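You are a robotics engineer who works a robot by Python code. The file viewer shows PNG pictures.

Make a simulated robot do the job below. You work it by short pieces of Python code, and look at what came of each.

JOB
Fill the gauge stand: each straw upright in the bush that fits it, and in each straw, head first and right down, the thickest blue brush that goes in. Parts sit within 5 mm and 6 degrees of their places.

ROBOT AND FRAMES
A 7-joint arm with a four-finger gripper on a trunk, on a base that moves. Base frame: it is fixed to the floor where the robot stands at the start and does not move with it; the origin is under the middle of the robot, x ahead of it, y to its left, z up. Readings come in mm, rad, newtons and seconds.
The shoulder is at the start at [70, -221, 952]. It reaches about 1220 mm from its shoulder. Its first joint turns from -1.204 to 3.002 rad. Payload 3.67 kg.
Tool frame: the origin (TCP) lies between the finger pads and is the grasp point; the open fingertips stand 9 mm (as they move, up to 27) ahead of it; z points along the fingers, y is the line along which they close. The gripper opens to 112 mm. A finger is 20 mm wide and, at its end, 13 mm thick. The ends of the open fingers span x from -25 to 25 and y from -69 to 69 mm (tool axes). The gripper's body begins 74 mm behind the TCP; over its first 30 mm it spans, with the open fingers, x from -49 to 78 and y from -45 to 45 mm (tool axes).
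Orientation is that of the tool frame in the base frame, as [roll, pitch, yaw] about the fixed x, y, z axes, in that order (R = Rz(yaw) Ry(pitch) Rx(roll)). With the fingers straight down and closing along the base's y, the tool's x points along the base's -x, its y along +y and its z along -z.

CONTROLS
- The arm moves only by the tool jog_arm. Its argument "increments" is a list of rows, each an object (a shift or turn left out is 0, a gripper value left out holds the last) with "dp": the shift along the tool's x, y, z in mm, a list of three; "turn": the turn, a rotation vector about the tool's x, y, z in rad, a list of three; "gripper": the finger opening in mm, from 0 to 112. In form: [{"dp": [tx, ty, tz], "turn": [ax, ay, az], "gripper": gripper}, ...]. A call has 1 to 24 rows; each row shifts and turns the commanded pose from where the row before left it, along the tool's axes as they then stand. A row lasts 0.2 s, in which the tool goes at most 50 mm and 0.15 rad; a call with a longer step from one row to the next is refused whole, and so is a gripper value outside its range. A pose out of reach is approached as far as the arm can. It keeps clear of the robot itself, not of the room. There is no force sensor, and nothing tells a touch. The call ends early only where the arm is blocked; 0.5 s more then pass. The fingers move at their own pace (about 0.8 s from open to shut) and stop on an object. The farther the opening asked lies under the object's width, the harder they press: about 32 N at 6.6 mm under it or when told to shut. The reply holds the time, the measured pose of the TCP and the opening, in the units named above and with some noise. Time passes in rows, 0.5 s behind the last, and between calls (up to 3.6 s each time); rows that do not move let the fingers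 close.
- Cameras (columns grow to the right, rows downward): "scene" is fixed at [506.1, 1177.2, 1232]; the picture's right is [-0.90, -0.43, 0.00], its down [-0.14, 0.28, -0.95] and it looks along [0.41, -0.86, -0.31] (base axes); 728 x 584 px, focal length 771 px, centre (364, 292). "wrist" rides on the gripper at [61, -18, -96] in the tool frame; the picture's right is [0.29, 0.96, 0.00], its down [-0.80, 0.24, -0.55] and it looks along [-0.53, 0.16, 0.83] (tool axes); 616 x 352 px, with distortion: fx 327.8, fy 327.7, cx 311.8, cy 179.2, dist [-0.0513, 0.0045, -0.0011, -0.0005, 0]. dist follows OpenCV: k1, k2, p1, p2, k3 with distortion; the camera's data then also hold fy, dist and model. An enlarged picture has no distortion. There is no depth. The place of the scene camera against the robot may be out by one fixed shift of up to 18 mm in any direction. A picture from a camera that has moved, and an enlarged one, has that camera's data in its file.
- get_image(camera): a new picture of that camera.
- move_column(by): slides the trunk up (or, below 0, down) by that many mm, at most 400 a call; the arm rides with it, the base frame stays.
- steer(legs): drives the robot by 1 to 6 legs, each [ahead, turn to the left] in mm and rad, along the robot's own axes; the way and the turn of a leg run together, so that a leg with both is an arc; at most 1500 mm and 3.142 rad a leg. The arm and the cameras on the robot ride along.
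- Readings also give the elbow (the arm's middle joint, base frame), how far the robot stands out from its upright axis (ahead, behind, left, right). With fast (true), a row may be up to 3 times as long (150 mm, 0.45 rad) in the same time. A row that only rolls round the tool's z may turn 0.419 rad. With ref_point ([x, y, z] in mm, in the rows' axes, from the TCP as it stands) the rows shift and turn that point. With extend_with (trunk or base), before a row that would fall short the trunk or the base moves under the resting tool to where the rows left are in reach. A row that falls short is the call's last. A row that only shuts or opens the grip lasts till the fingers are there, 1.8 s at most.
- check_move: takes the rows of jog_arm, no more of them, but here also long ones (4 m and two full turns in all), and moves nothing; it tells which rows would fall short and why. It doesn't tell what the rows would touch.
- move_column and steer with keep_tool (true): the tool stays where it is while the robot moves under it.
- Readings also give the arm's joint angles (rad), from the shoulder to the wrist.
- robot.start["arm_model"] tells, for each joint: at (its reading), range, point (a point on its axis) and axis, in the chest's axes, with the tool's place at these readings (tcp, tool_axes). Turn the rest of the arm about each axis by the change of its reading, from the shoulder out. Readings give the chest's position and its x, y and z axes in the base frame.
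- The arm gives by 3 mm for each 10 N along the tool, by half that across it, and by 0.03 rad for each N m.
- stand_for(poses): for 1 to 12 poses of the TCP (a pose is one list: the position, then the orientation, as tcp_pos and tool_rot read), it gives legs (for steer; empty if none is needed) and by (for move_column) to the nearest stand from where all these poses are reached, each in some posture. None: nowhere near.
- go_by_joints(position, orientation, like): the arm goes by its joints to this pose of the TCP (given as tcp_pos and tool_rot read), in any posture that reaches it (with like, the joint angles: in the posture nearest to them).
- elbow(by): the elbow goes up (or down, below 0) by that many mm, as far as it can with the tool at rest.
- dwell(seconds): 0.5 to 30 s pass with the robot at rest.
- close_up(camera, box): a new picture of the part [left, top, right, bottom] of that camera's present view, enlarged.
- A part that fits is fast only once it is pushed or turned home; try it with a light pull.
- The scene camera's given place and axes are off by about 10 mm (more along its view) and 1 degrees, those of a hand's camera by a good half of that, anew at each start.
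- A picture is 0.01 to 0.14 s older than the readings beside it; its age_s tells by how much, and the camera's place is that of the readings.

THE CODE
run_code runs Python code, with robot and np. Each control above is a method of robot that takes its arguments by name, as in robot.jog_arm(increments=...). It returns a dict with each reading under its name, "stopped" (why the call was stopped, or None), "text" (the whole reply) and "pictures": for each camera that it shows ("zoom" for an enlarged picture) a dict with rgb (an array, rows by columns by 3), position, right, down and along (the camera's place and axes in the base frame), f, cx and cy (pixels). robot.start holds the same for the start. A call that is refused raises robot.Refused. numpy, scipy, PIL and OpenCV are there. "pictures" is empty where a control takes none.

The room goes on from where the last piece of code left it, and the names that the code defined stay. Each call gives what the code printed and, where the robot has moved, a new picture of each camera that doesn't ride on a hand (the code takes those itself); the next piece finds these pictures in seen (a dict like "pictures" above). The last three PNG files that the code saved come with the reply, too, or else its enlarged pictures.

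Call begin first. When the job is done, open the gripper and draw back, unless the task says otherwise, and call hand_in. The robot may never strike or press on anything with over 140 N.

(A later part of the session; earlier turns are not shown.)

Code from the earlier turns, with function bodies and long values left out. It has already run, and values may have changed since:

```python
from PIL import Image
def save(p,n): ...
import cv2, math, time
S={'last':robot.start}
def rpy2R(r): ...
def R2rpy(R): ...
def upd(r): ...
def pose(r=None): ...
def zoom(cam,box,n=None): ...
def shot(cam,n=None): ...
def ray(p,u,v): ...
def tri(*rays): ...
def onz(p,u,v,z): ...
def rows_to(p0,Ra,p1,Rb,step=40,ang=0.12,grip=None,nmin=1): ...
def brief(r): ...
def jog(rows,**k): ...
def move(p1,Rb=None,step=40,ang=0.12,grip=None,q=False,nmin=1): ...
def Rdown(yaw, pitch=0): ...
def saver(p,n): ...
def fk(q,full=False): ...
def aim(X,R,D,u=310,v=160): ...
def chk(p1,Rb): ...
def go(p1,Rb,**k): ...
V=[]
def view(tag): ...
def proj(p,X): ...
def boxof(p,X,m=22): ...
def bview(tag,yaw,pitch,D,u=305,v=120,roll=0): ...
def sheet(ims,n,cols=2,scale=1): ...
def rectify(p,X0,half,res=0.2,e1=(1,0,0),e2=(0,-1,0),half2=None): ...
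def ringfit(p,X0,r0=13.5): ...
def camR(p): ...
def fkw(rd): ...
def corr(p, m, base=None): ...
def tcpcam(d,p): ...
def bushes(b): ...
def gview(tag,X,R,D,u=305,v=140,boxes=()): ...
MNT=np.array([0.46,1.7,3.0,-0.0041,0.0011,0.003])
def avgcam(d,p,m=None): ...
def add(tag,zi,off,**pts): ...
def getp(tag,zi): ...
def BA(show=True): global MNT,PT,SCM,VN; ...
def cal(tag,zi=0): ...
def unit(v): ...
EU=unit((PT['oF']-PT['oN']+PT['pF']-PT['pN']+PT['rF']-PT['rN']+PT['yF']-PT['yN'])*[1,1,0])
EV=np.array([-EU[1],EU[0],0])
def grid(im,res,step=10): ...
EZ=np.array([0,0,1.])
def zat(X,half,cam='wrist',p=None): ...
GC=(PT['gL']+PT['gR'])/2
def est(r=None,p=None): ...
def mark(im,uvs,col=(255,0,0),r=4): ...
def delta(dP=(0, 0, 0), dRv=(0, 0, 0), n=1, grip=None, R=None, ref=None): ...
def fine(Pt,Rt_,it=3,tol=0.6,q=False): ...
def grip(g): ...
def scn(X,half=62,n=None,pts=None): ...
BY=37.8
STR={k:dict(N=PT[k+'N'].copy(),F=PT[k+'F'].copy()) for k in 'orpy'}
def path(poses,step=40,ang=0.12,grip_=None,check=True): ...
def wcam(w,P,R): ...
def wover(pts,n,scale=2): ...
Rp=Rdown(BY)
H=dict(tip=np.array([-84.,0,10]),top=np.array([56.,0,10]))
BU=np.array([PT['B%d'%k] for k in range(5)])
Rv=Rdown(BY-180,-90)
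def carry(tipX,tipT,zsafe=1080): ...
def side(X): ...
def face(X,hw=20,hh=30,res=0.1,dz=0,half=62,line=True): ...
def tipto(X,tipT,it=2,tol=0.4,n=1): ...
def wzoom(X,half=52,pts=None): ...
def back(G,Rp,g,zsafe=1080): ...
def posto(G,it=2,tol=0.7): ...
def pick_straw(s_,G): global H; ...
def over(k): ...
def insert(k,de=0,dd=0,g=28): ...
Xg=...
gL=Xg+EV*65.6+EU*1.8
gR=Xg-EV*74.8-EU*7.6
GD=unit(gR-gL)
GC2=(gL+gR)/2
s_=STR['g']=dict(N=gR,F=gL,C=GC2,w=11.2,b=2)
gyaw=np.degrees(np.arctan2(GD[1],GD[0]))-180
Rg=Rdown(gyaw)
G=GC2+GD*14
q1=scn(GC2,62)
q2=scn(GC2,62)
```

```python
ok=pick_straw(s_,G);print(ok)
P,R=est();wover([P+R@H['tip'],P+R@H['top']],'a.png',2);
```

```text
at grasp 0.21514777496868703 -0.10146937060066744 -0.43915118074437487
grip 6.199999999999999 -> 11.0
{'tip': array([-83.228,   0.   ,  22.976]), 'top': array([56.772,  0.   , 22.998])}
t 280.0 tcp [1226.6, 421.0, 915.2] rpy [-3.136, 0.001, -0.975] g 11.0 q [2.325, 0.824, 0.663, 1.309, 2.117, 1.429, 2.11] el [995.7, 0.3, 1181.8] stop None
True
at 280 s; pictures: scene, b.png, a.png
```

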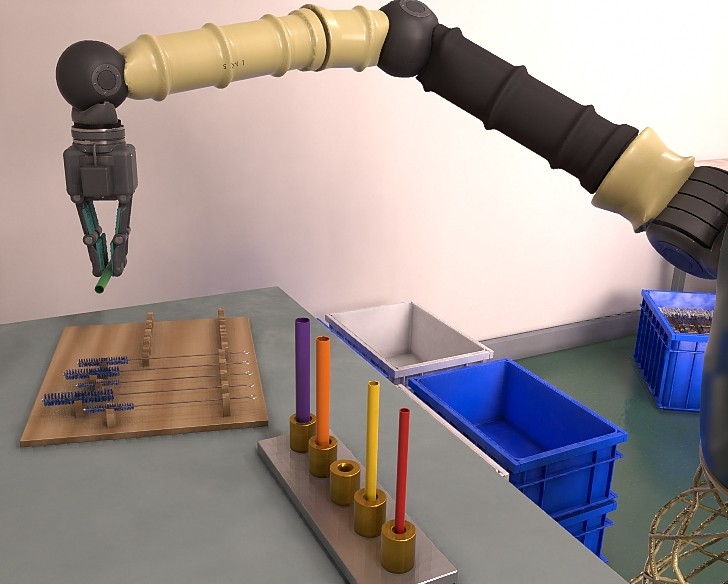

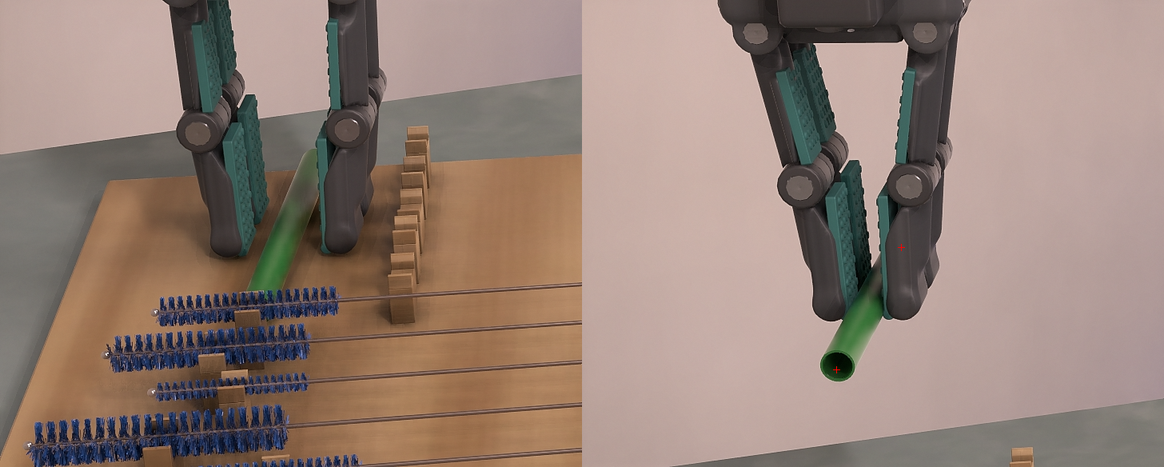

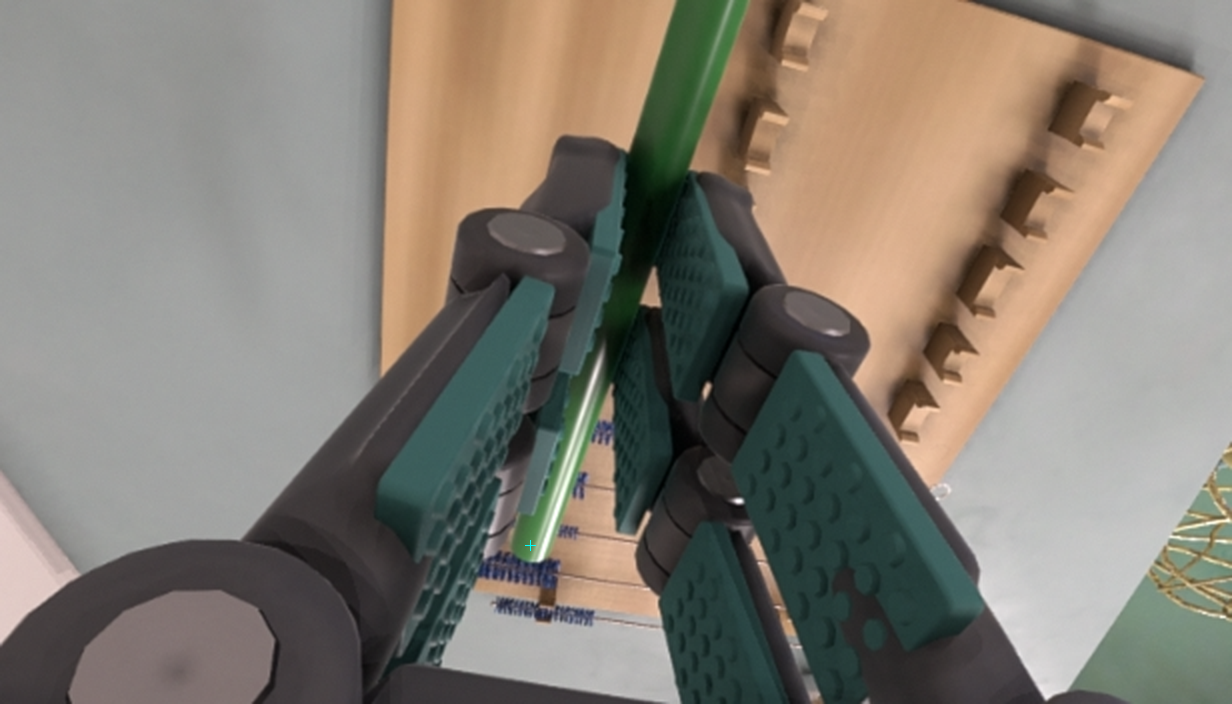

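```python
def carry(tipX,tipT,zsafe=1080,direct=None):
    direct=S.get('direct',False) if direct is None else direct
    P,R=pose();Pe=np.array(tipX)-Rv@tipT
    Pm=np.array([1000,450,zsafe]);Ph=np.array([Pe[0],Pe[1],max(Pe[2],zsafe)])
    first=[] if direct else [((P+Pm)/2*[1,1,0]+[0,0,zsafe-50],Rdown(BY-60))]
    return path(first+[(Pm,Rdown(BY-180)),((Pm+Ph)/2,Rdown(BY-180,-55)),(Ph,Rv),(Pe,Rv)])
H['tip'][2]=H['top'][2]=22.2
S['direct']=True;over(2);S['direct']=False
```

```text
t 287.9 tcp [764.3, 593.7, 948.3] rpy [2.101, -1.566, 1.699] g 11.0 q [2.335, 0.255, 0.815, 2.314, 0.581, 1.772, 2.4] el [848.2, 233.2, 1289.8] stop None
  tip err [ -1.934  -0.005 -27.226] lean mrad [1.3 5.2]
  tip err [ 0.477 -1.472 -1.313] lean mrad [0.5 4.2]
  tip err [ 0.419 -1.372 -9.353] lean mrad [0.6 4.1]
  tip err [0.762 0.937 1.192] lean mrad [0.5 5.4]
at 291 s; pictures: scene, a.png
```

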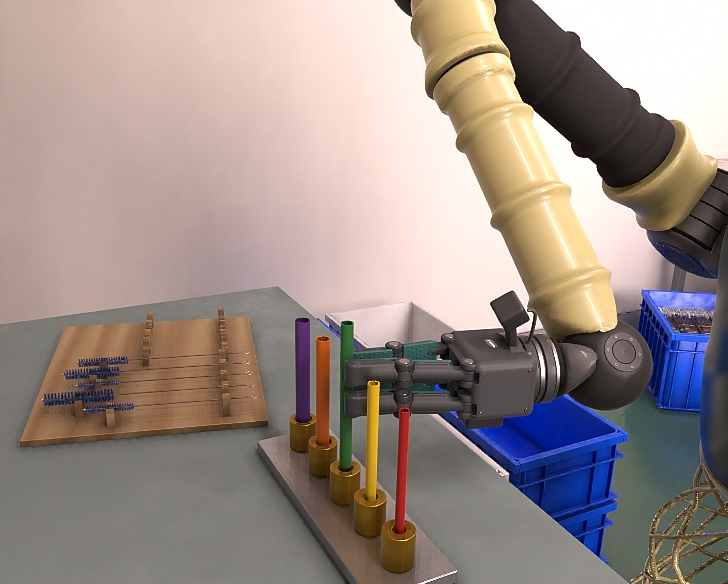

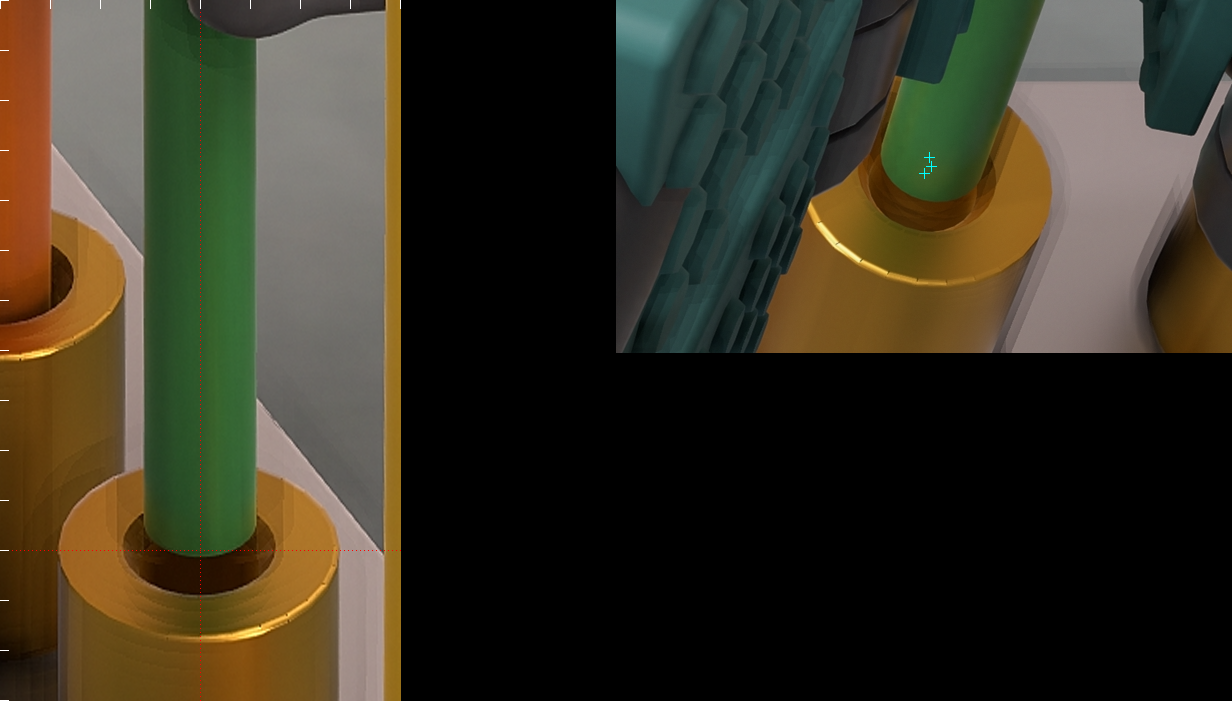

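```python
if insert(2,0,0,25):
    P,R=pose();path([(np.array([P[0],P[1],1080]),Rv)])
    TOP=BU+EZ*109
    for tag,R_,D in (('m1',Rdown(BY-180,-60),260),('m2',Rdown(BY-183,-30),240)):
        r=path([(aim(TOP[2],R_,D,305,110),R_)],grip_=112);upd(robot.dwell(seconds=1));d=view(tag);d['zooms'].append(zoom('wrist',boxof(corr(d['pic'],MNT),TOP,14)))
    sheet([V[-2]['zooms'][0]['rgb'],V[-1]['zooms'][0]['rgb']],'b.png')
```

```text
[ -0.75   -0.365 -17.744] [0.002 0.006 1.   ]
[ -0.47   -0.836 -30.493] [0.002 0.004 1.   ]
grip 25 -> 25.0
t 300.0 tcp [724.9, 569.4, 1079.8] rpy [1.765, -1.566, 2.032] g 25.0 q [2.573, 0.307, 0.953, 2.34, 0.801, 1.682, 2.257] el [805.5, 143.9, 1366.3] stop None
t 301.6 tcp [691.1, 541.7, 1034.8] rpy [-3.135, -1.053, 0.654] g 111.4 q [2.536, 0.419, 1.133, 2.311, 1.276, 1.484, 2.08] el [847.1, 111.9, 1344.0] stop None
t 304.2 tcp [744.3, 586.4, 1055.6] rpy [3.14, -0.522, 0.612] g 111.4 q [2.424, 0.506, 1.201, 1.958, 1.759, 1.431, 1.634] el [900.5, 113.8, 1298.4] stop None
at 305 s; pictures: scene, a.png, b.png
```

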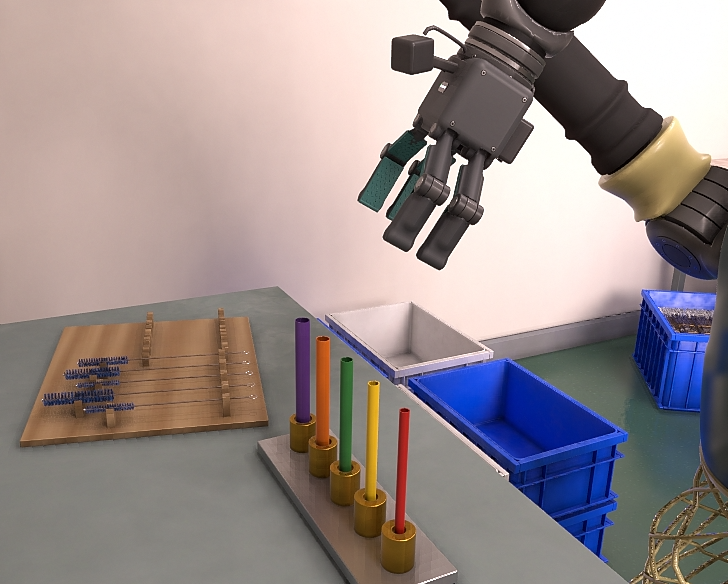

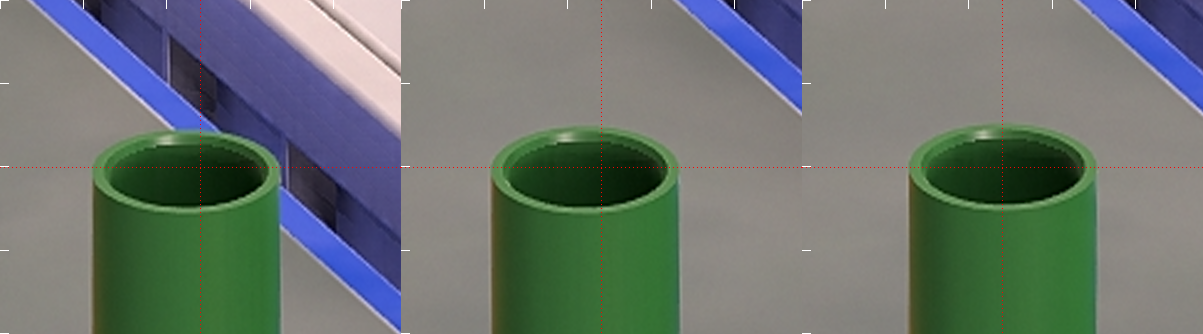

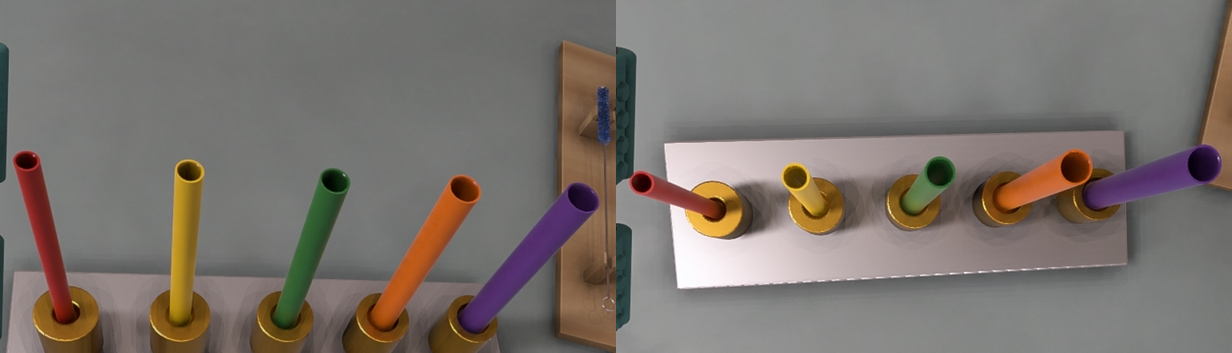

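```python
VD={d['tag']:d for d in V};OD=[14.6,12.9,11.2,9.5,7.8]
ims=[]
for tag in('m1','m2'):
    for k in range(5):
        im=rectify(cal(tag),TOP[k],10,0.08,-EV,-EU);cv2.circle(im,(125,125),int(OD[k]/2/0.08),(255,255,255),1);ims.append(im)
for k in range(5):
    q=scn(TOP[k]);im=rectify(q,TOP[k],10,0.08,-EV,-EU);cv2.circle(im,(125,125),int(OD[k]/2/0.08),(255,255,255),1);ims.append(im)
sheet(ims,'a.png',5)
Xl=PT['L3']+EU*25;Xl[2]=807.8
Image.fromarray(grid(rectify(cal('loops',0),Xl,80,0.125,-EV,-EU,40),0.125)).save('b.png')
```

```text
at 305 s; pictures: a.png, b.png
```

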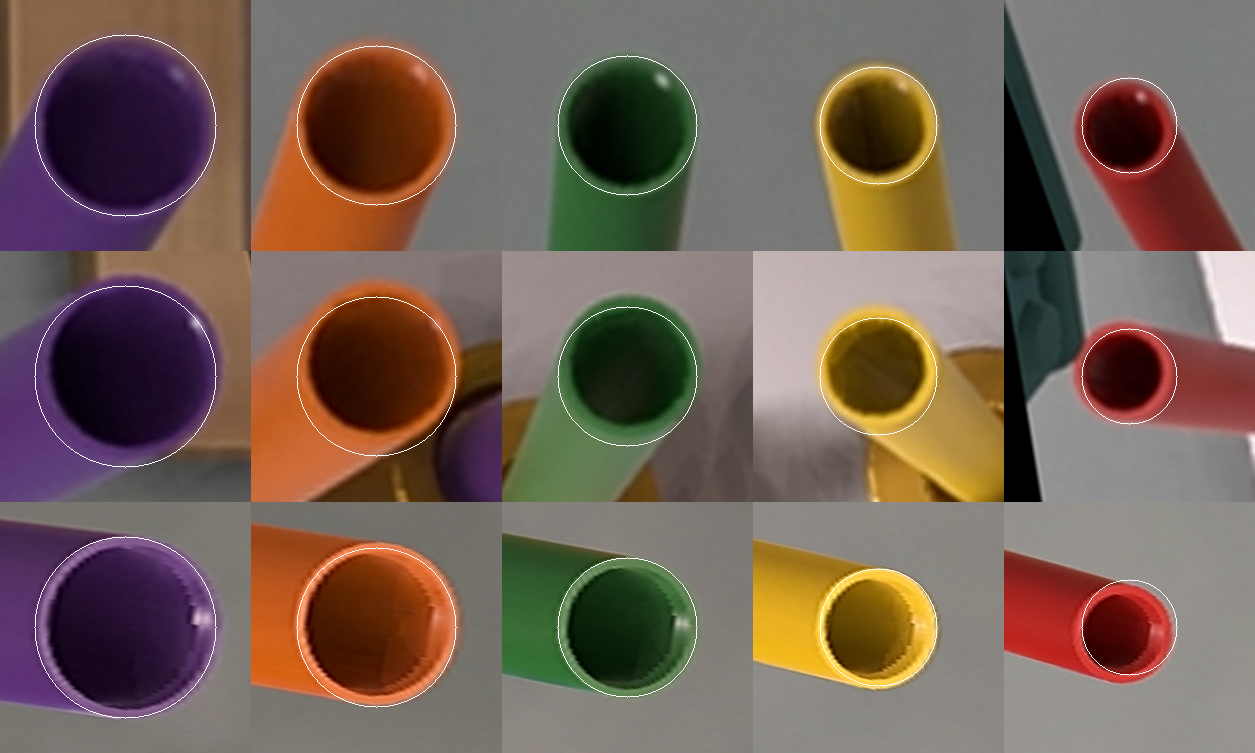

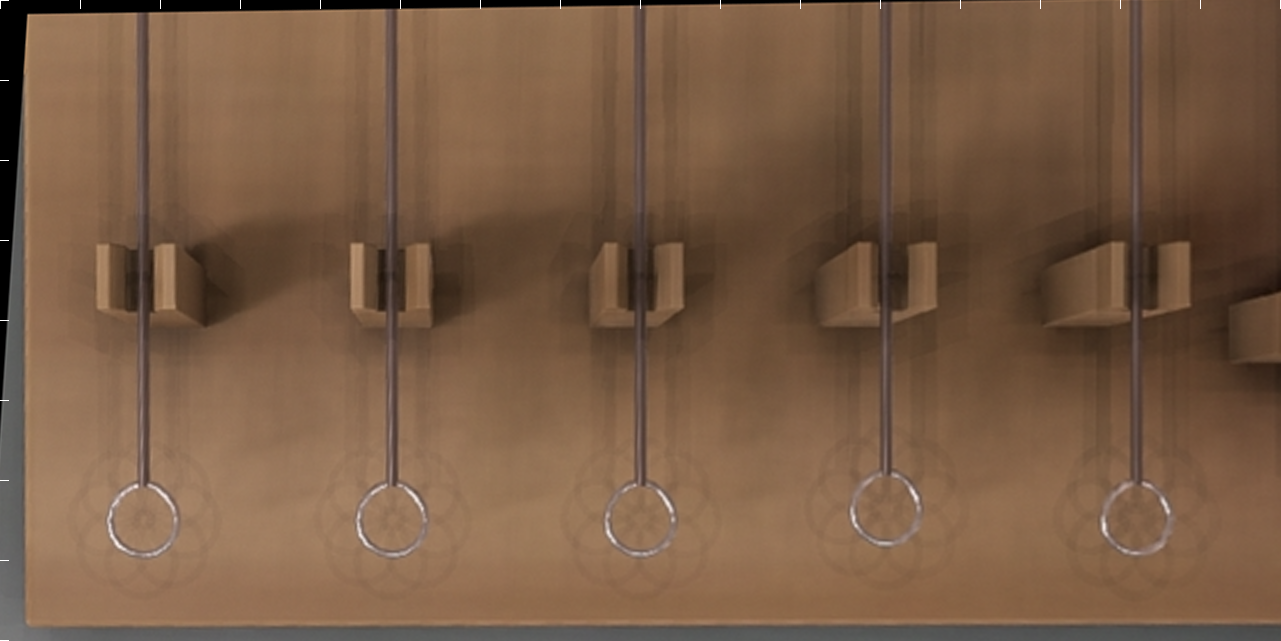

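```python
BR={}
for j,k in ((2,0),(4,1),(5,2),(1,3),(3,4)):
    Lp=PT['L%d'%j].copy();Tp=PT['T%d'%j].copy();Lp[2]=Tp[2]=807.8
    BR[k]=dict(L=Lp,T=Tp,len=np.linalg.norm(Tp-Lp),ax=unit(Tp-Lp),j=j)
def bgrasp(k): b_=BR[k];return b_['L']+b_['ax']*(64+(b_['L']@EU-1059.1)*-1)+EZ*11
k=0;b_=BR[k];G=bgrasp(k)
Pm=np.array([1000,450,1080])
path([(Pm,Rdown(BY-180)),((G+Pm)/2*[1,1,0]+[0,0,1020],Rdown(BY-90)),(G+EZ*60,Rp)],grip_=14)
P,R=posto(G+EZ*30)
pts=[b_['L'],b_['T'],G-EZ*11,G-EZ*11-EU*25]
wover(pts,'a.png',2);scn(G+EU*40,130,'b.png',pts);
```

```text
t 313.2 tcp [1019.7, 515.8, 877.5] rpy [3.137, -0.004, -2.483] g 13.5 q [1.908, 0.874, 1.379, 1.651, 1.794, 1.621, -2.122] el [1038.7, 34.9, 1067.6] stop None
  err (u,v,z) [  1.644   1.365 -29.48 ]
  err (u,v,z) [-0.945 -1.042 -1.086]
  err (u,v,z) [ 0.4   -0.663 -0.228]
at 316 s; pictures: scene, a.png, b.png
```

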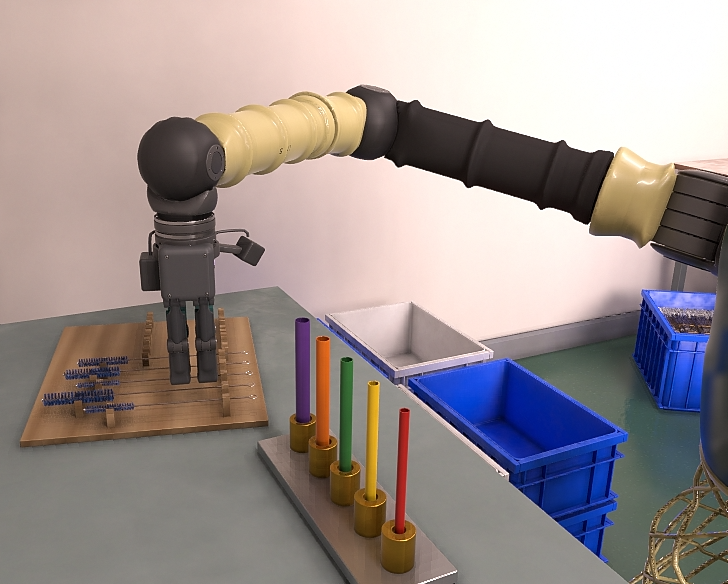

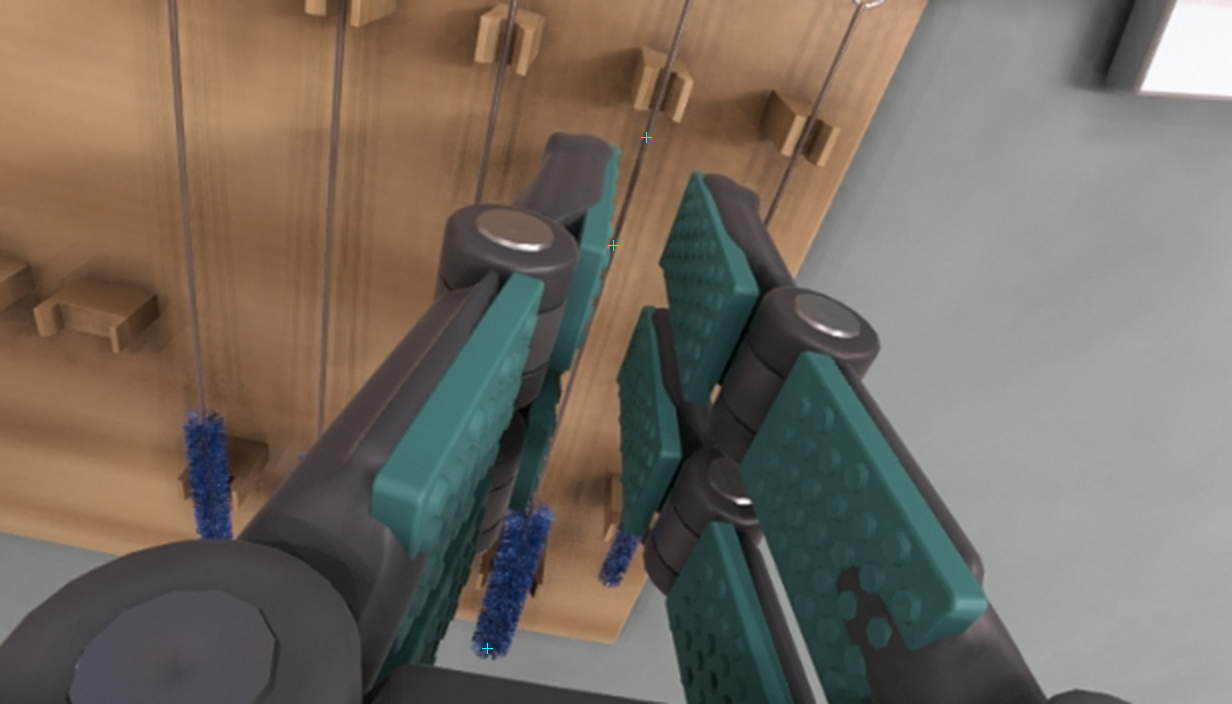

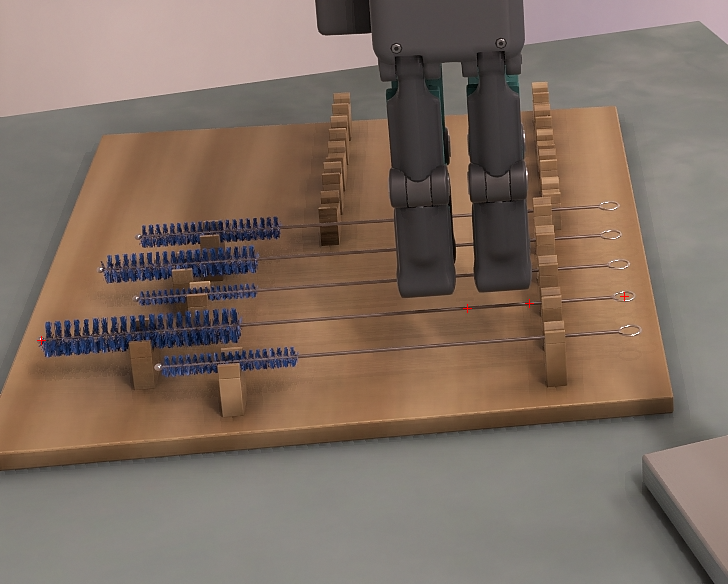

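```python
def pick_brush(k):
    global H
    b_=BR[k];G=bgrasp(k)
    P,R=est();delta(G-P,n=5,R=R);P,R=posto(G,it=1,tol=0.9)
    r=grip(0);upd(robot.dwell(seconds=0.5));P,R=est()
    H=dict(tip=R.T@(b_['T']-P),top=R.T@(b_['L']-P));print(H);H['tip'][1]=H['top'][1]=0
    q1=scn(G+EU*40,130)
    delta([0,0,20],n=4);r=delta([0,0,90],n=4);brief(r)
    upd(robot.dwell(seconds=0.5));P,R=est();pts=[P+R@H['tip'],P+R@H['top']]
    q2=scn(P+EU*40,130);sheet([q1['rgb'],mark(q2['rgb'],proj(q2,pts))],'b.png',2,0.9)
    wover(pts,'a.png',2)
pick_brush(0)
```

```text
err (u,v,z) [0.36  2.582 0.741]
  err (u,v,z) [-0.136  0.268  0.15 ]
grip 0 -> 0.9
{'tip': array([-164.542,    0.183,   10.527]), 'top': array([64.319, -0.005, 11.126])}
t 322.8 tcp [1019.9, 520.3, 929.7] rpy [3.136, -0.003, -2.485] g 0.9 q [1.974, 0.85, 1.384, 1.606, 1.843, 1.677, -2.136] el [1027.5, 39.7, 1090.6] stop None
at 323 s; pictures: scene, b.png, a.png
```

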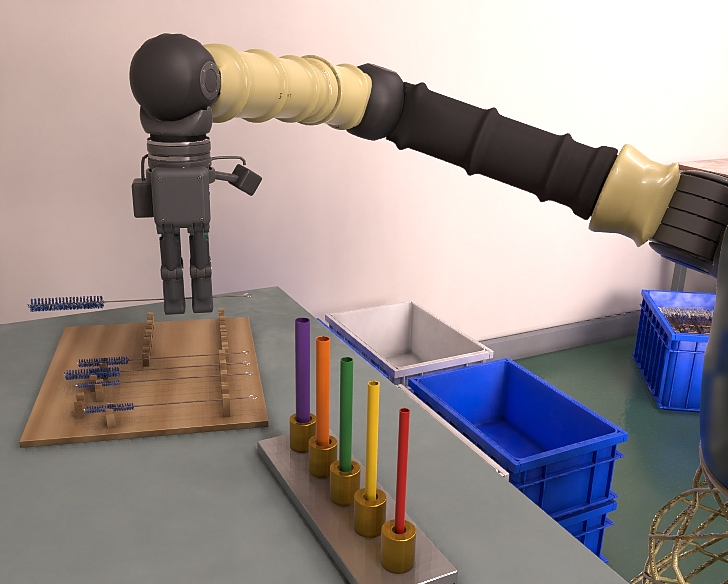

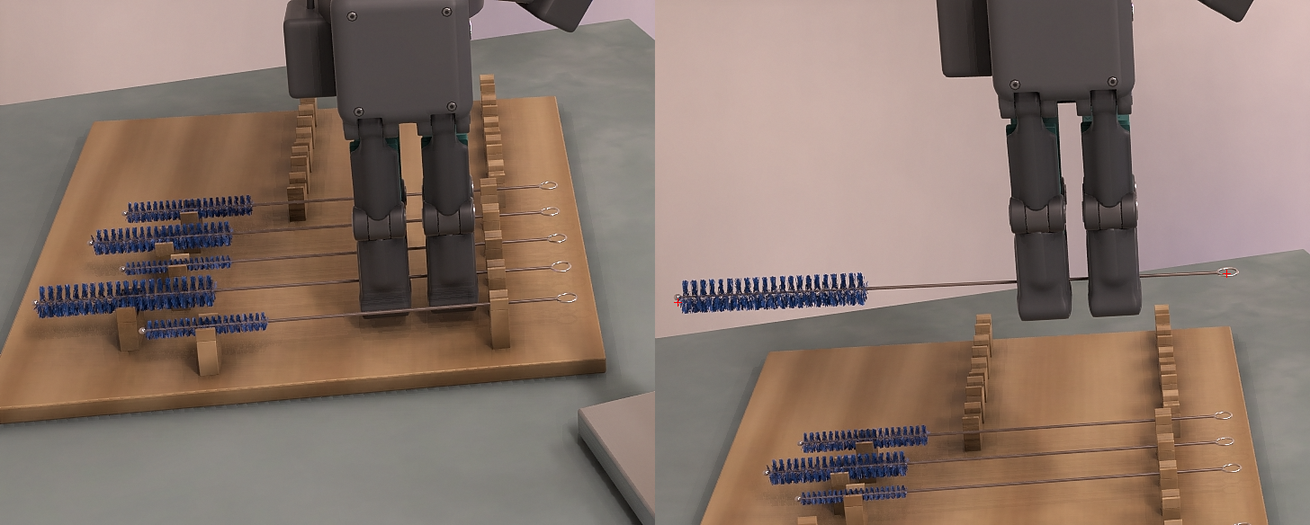

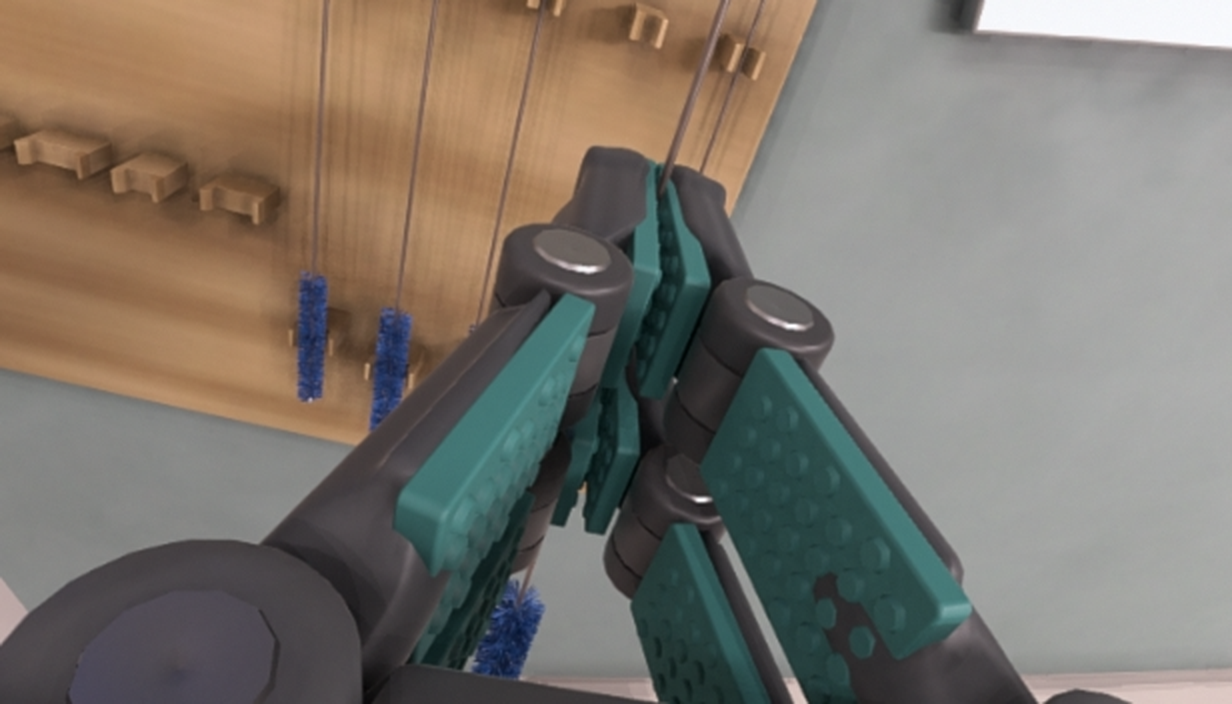

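```python
def bline(n=None):
    w=shot('wrist');P,R=est(p=w);wq=wcam(w,P,R);ims=[]
    ax=unit(H['tip']-H['top'])
    for xc,hw in ((-115,30),(40,14)):
        X=H['top']+ax*(H['top'][0]-xc);zs=zat(P+R@X,52,p=wq);q=wcam(zs,P,R)
        im=rectify(q,P+R@X,12,0.08,R[:,1],R@ax,hw);im[::4,150]=(0,255,255);ims.append(grid(im,0.08,1))
    return ims
r=carry(TOP[0]+EZ*45,H['tip'],1230)
P,R=tipto(TOP[0]+EZ*15,H['tip'],it=1);tp=P+R@H['tip']
f,raw,q=face(TOP[0],20,35,0.1,20)
f2,_,_=face(TOP[0]+EZ*(P+R@H['top']-TOP[0])[2],20,35,0.1,-20)
e_,d_=side(TOP[0]);print('pred tip e,d,z',(tp-TOP[0])@e_,(tp-TOP[0])@d_,(tp-TOP[0])[2],'top',(P+R@H['top']-TOP[0])@e_)
sheet([f,f2]+bline(),'a.png',4)
```

```text
t 333.0 tcp [849.5, 539.2, 1141.0] rpy [0.938, -1.564, 2.865] g 0.9 q [2.548, 0.658, 0.962, 2.304, 0.62, 1.541, 1.943] el [917.0, 16.8, 1300.1] stop None
  tip err [  0.768   0.677 -27.504] lean mrad [-5.  2.]
  tip err [-0.255  0.858 -1.525] lean mrad [-4.9  2.1]
pred tip e,d,z 0.2128516151565043 0.869698337815038 16.5247751840883 top 0.34301103144828904
at 335 s; pictures: scene, a.png
```

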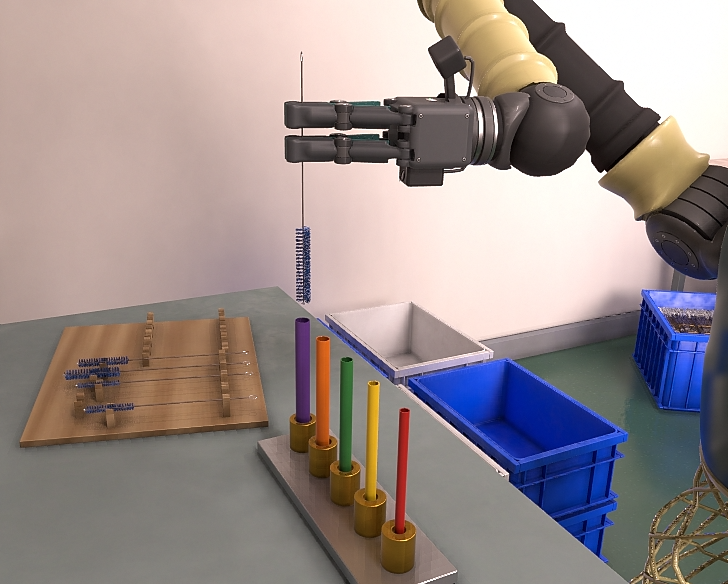

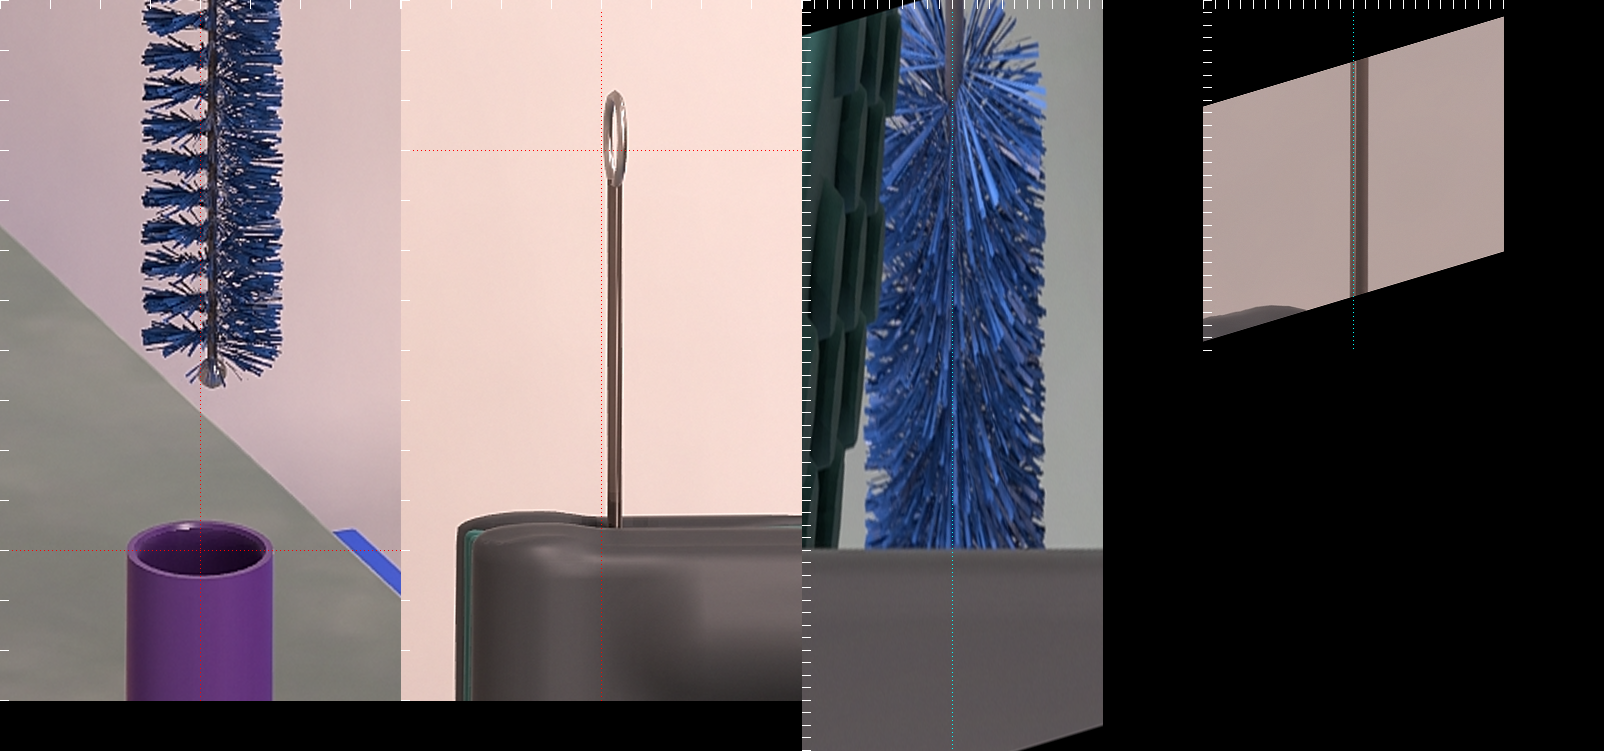

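```python
H['tip']+=[0.8,0.1,-1.0];H['top']+=[0.8,0.1,-1.0]
def look_tip(k,n='a.png',extra=()):
    upd(robot.dwell(seconds=0.5));P,R=est();tp=P+R@H['tip'];e_,d_=side(TOP[k])
    print('pred tip e,d,z',np.array([(tp-TOP[k])@e_,(tp-TOP[k])@d_,(tp-TOP[k])[2]]),'lean',(R@unit(H['top']-H['tip']))[:2]*1000)
    f,raw,q=face(TOP[k],15,18,0.05,6)
    if n: sheet([f]+list(extra),n,3)
    return f,P,R
P,R=tipto(TOP[0]+EZ*8,H['tip'],it=1)
P,R=tipto(TOP[0]+EZ*4,H['tip'],it=1)
look_tip(0);
```

```text
  tip err [ 0.439  1.56  -9.311] lean mrad [-5.2  2.5]
  tip err [-0.362  0.071 -1.335] lean mrad [-4.8  1.8]
  tip err [-0.575  0.206 -5.372] lean mrad [-5.5  2.2]
  tip err [ 0.624 -0.63   0.486] lean mrad [-6.1  2.1]
pred tip e,d,z [ 0.176 -0.859  3.32 ] lean [-3.637  3.657]
at 338 s; pictures: scene, a.png
```

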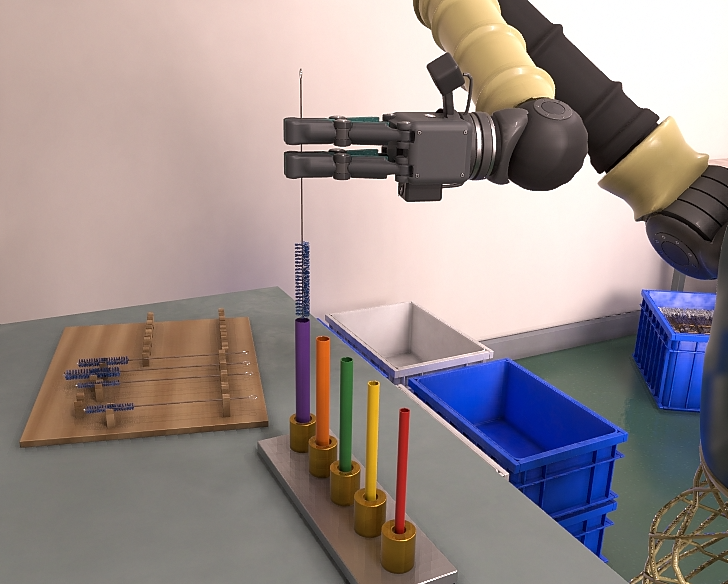

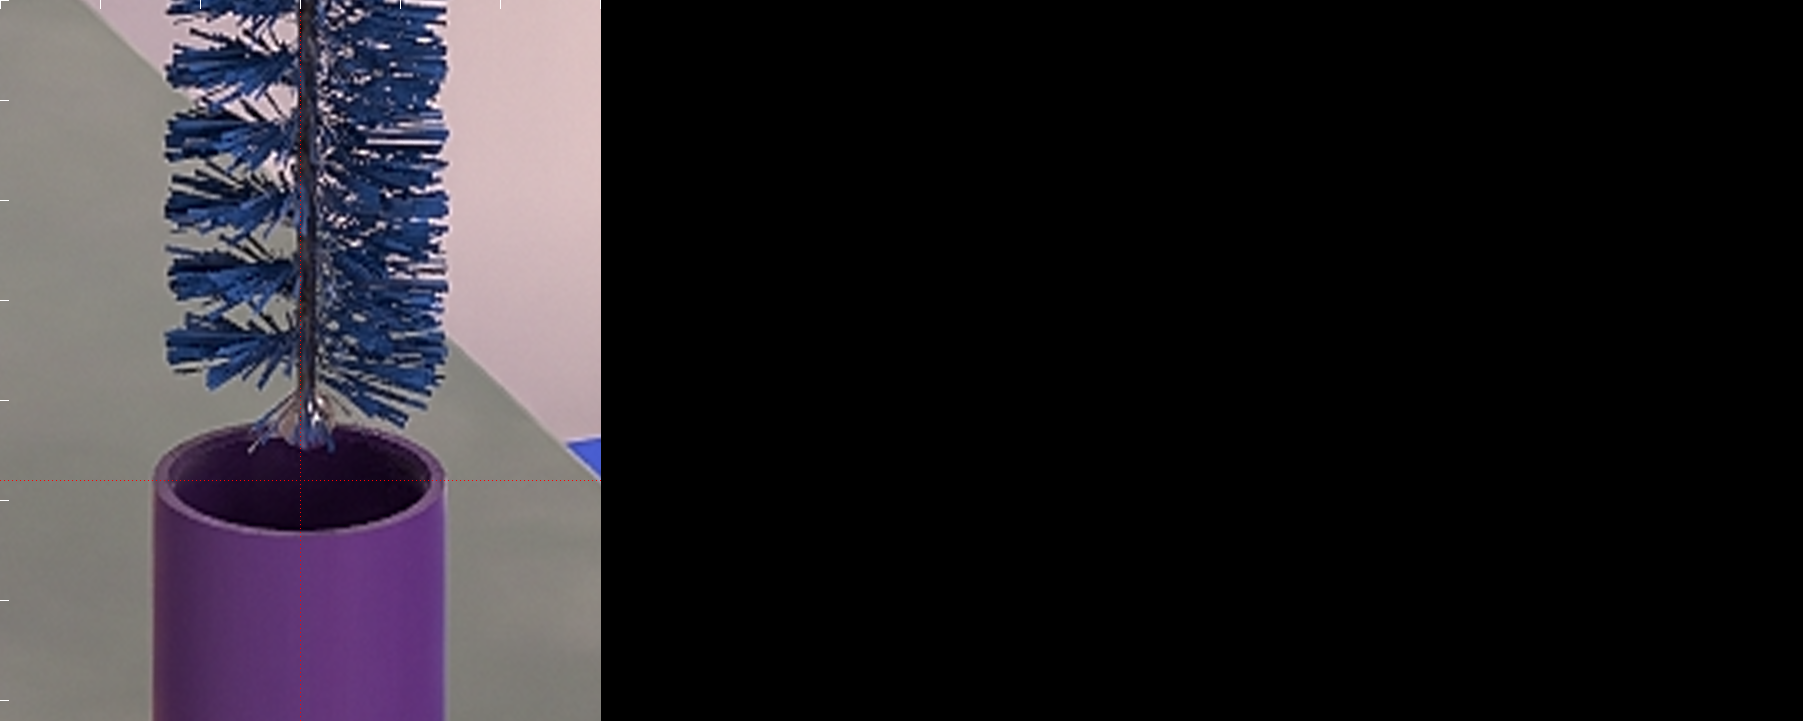

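```python
def look_tip(k,n='a.png',extra=()):
    upd(robot.dwell(seconds=0.5));P,R=est();tp=P+R@H['tip'];e_,d_=side(TOP[k])
    print('pred tip e,d,z',np.array([(tp-TOP[k])@e_,(tp-TOP[k])@d_,(tp-TOP[k])[2]]),'lean',(R@unit(H['top']-H['tip']))[:2]*1000)
    f,raw,q=face(TOP[k],15,18,0.06,6)
    t=P+R@H['top'];f2,_,_=face(TOP[k]+EZ*(t-TOP[k])[2],15,18,0.06,-8)
    if n: sheet([f,f2]+list(extra),n,2+len(extra))
    return f,P,R
e_,d_=side(TOP[0])
delta(d_*0.7-e_*0.3+[0,0,-9],n=5)
look_tip(0);
```

```text
pred tip e,d,z [ 0.945 -0.187 -6.337] lean [-3.24   4.507]
at 340 s; pictures: scene, a.png
```

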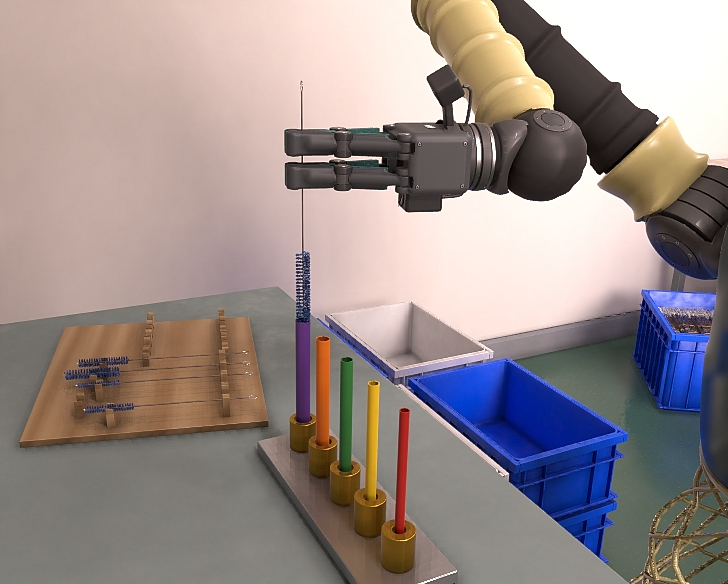

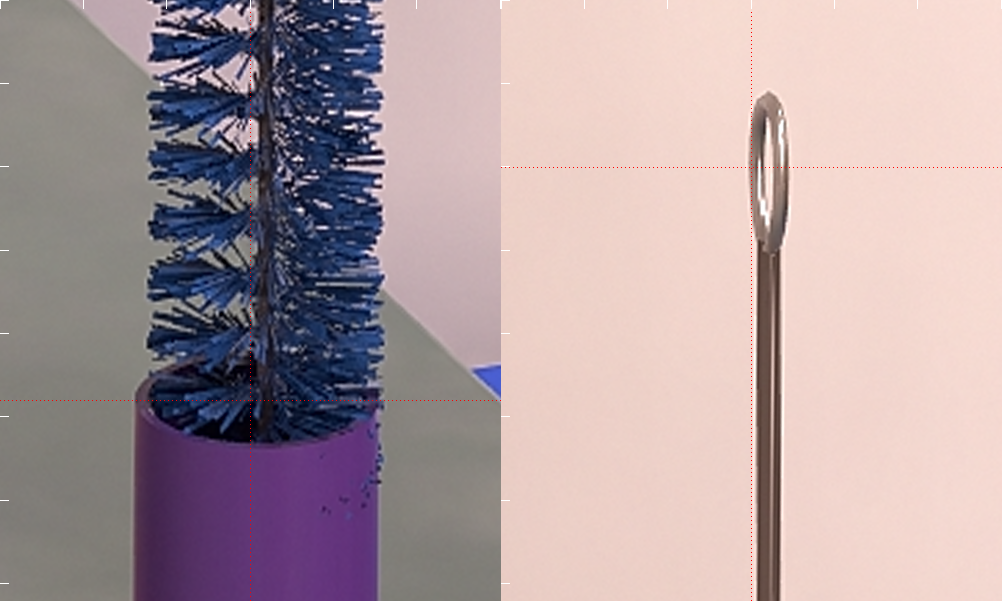

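```python
def feed(k,depth,step=25,sp=5):
    fs=[]
    while True:
        P,R=est();tp=P+R@H['tip'];rem=depth+(tp-TOP[k])[2]
        if rem<1.5: break
        ax=R@unit(H['top']-H['tip']);pm=tp+ax*((TOP[k]-tp)[2]/ax[2]) # wire point at the mouth
        c_=(TOP[k]-pm)*[0.7,0.7,0];dz=min(step,rem)
        r=delta(c_-EZ*dz,n=int(np.ceil(dz/sp)),R=R);upd(robot.dwell(seconds=0.5))
        P2,R2=est();tp=P2+R2@H['tip'];print('tip',tp-TOP[k],'lean',(R2@unit(H['top']-H['tip']))[:2]*1000,'g',S['last']['grip_width'])
        if r['stopped'] or (P-P2)[2]<dz-3 or np.abs((R2@unit(H['top']-H['tip']))[:2]).max()>0.02: print('resists');break
feed(0,32);look_tip(0);
```

```text
tip [ -0.064  -0.414 -31.022] lean [-3.514  4.633] g 0.9
pred tip e,d,z [  0.396   0.108 -31.153] lean [-2.425  4.173]
at 342 s; pictures: scene, a.png
```

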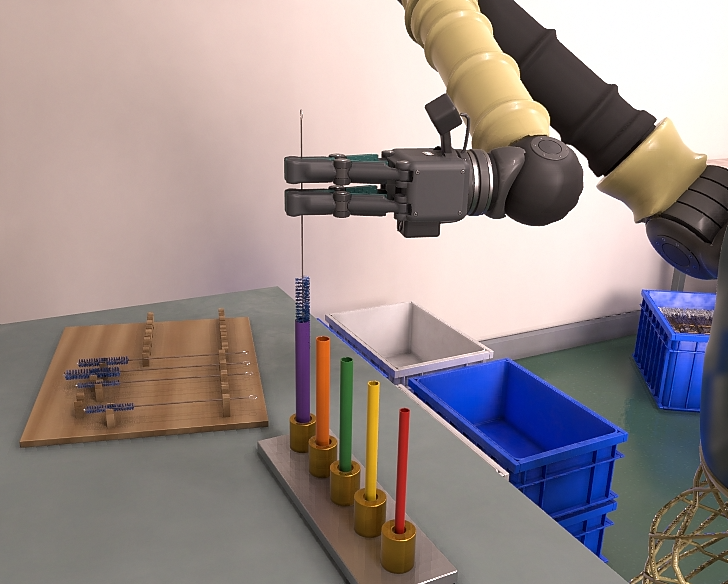

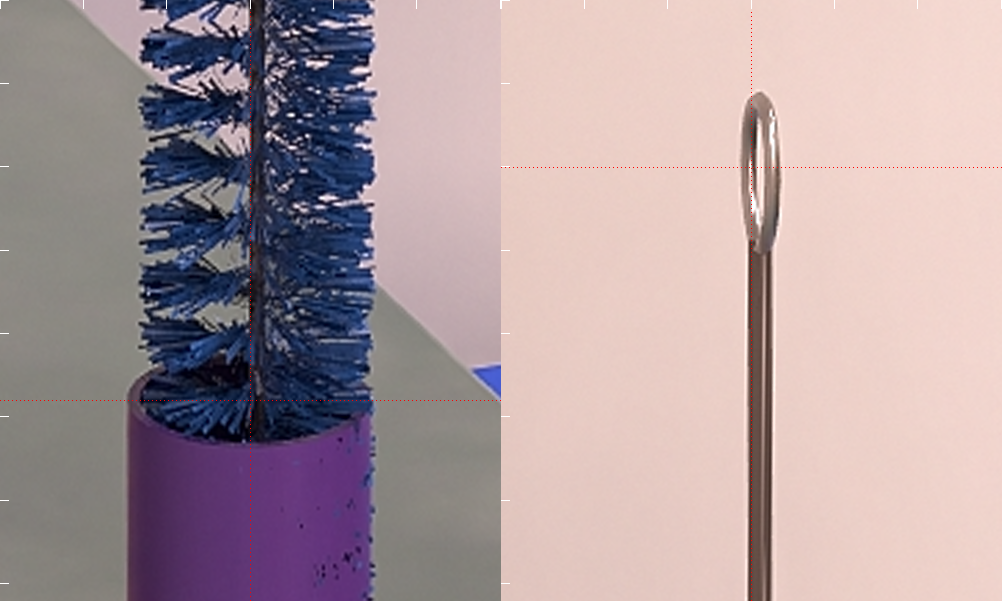

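```python
feed(0,-H['tip'][0]-25-8)
P,R=est();t=P+R@H['top'];print('loop above mouth',t-TOP[0])
f1,_,_=face(TOP[0],25,62,0.15,50,half=100)
grip(14);upd(robot.dwell(seconds=1))
f2,_,_=face(TOP[0],25,62,0.15,50,half=100)
sheet([f1,f2],'a.png')
```

```text
tip [  0.802   1.889 -57.717] lean [-3.105  3.154] g 0.9
tip [ -0.427  -1.522 -82.483] lean [-2.396  2.638] g 0.9
tip [   0.442    0.409 -106.647] lean [-3.587  3.91 ] g 0.9
tip [   0.353   -0.886 -130.837] lean [-3.48   3.959] g 0.9
loop above mouth [-0.443  0.02  98.021]
grip 14 -> 14.0
at 352 s; pictures: scene, a.png
```

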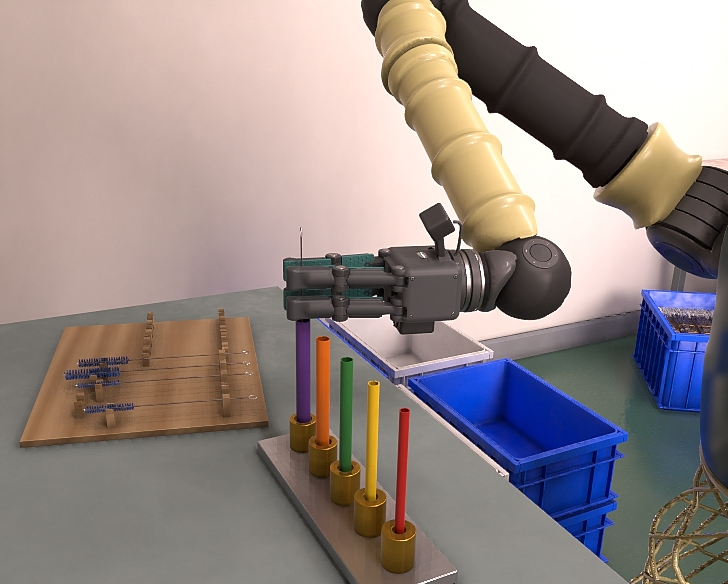

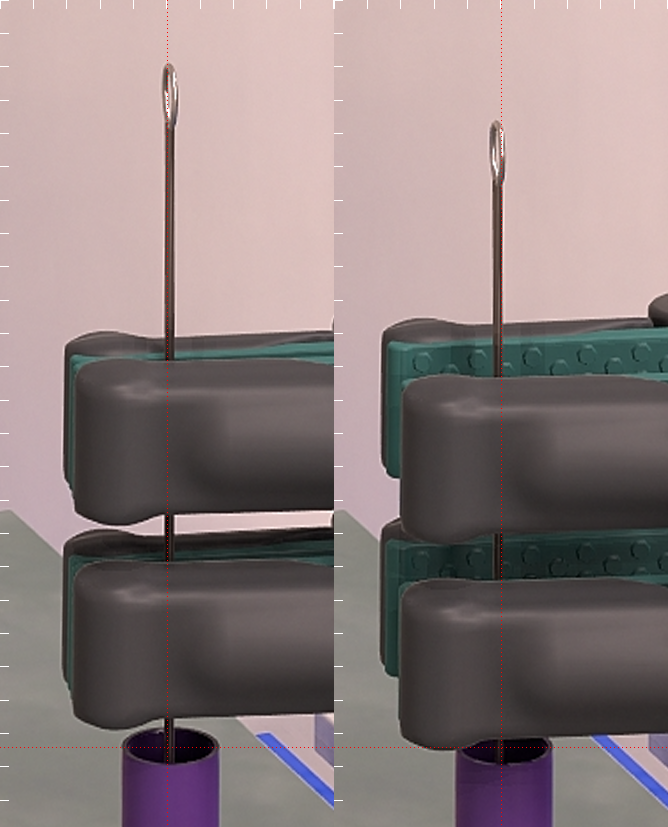

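```python
def leave():
    P,R=pose();delta(-R[:,2]*48,n=4)
def hover(k):
    b_=BR[k];G=bgrasp(k)
    back(G,Rp,14,1140)
    P,R=posto(G+EZ*30)
    pts=[b_['L'],b_['T'],G-EZ*11,G-EZ*11-EU*25]
    wover(pts,'a.png',1);scn(G+EU*40,130,'b.png',pts)
leave();hover(1)
```

```text
t 354.2 tcp [814.2, 511.8, 1141.2] rpy [2.361, -1.566, 1.442] g 14.0 q [2.557, 0.658, 1.026, 2.379, 0.679, 1.625, 1.95] el [913.4, 15.3, 1302.2] stop None
t 363.5 tcp [1058.3, 466.7, 878.0] rpy [3.137, 0.006, -2.484] g 14.0 q [1.974, 0.962, 1.3, 1.674, 1.798, 1.606, -2.197] el [1037.6, -13.1, 1069.5] stop None
  err (u,v,z) [  0.87    0.992 -28.719]
  err (u,v,z) [-0.543 -0.64   1.02 ]
  err (u,v,z) [ 0.574  0.448 -0.881]
at 367 s; pictures: scene, a.png, b.png
```

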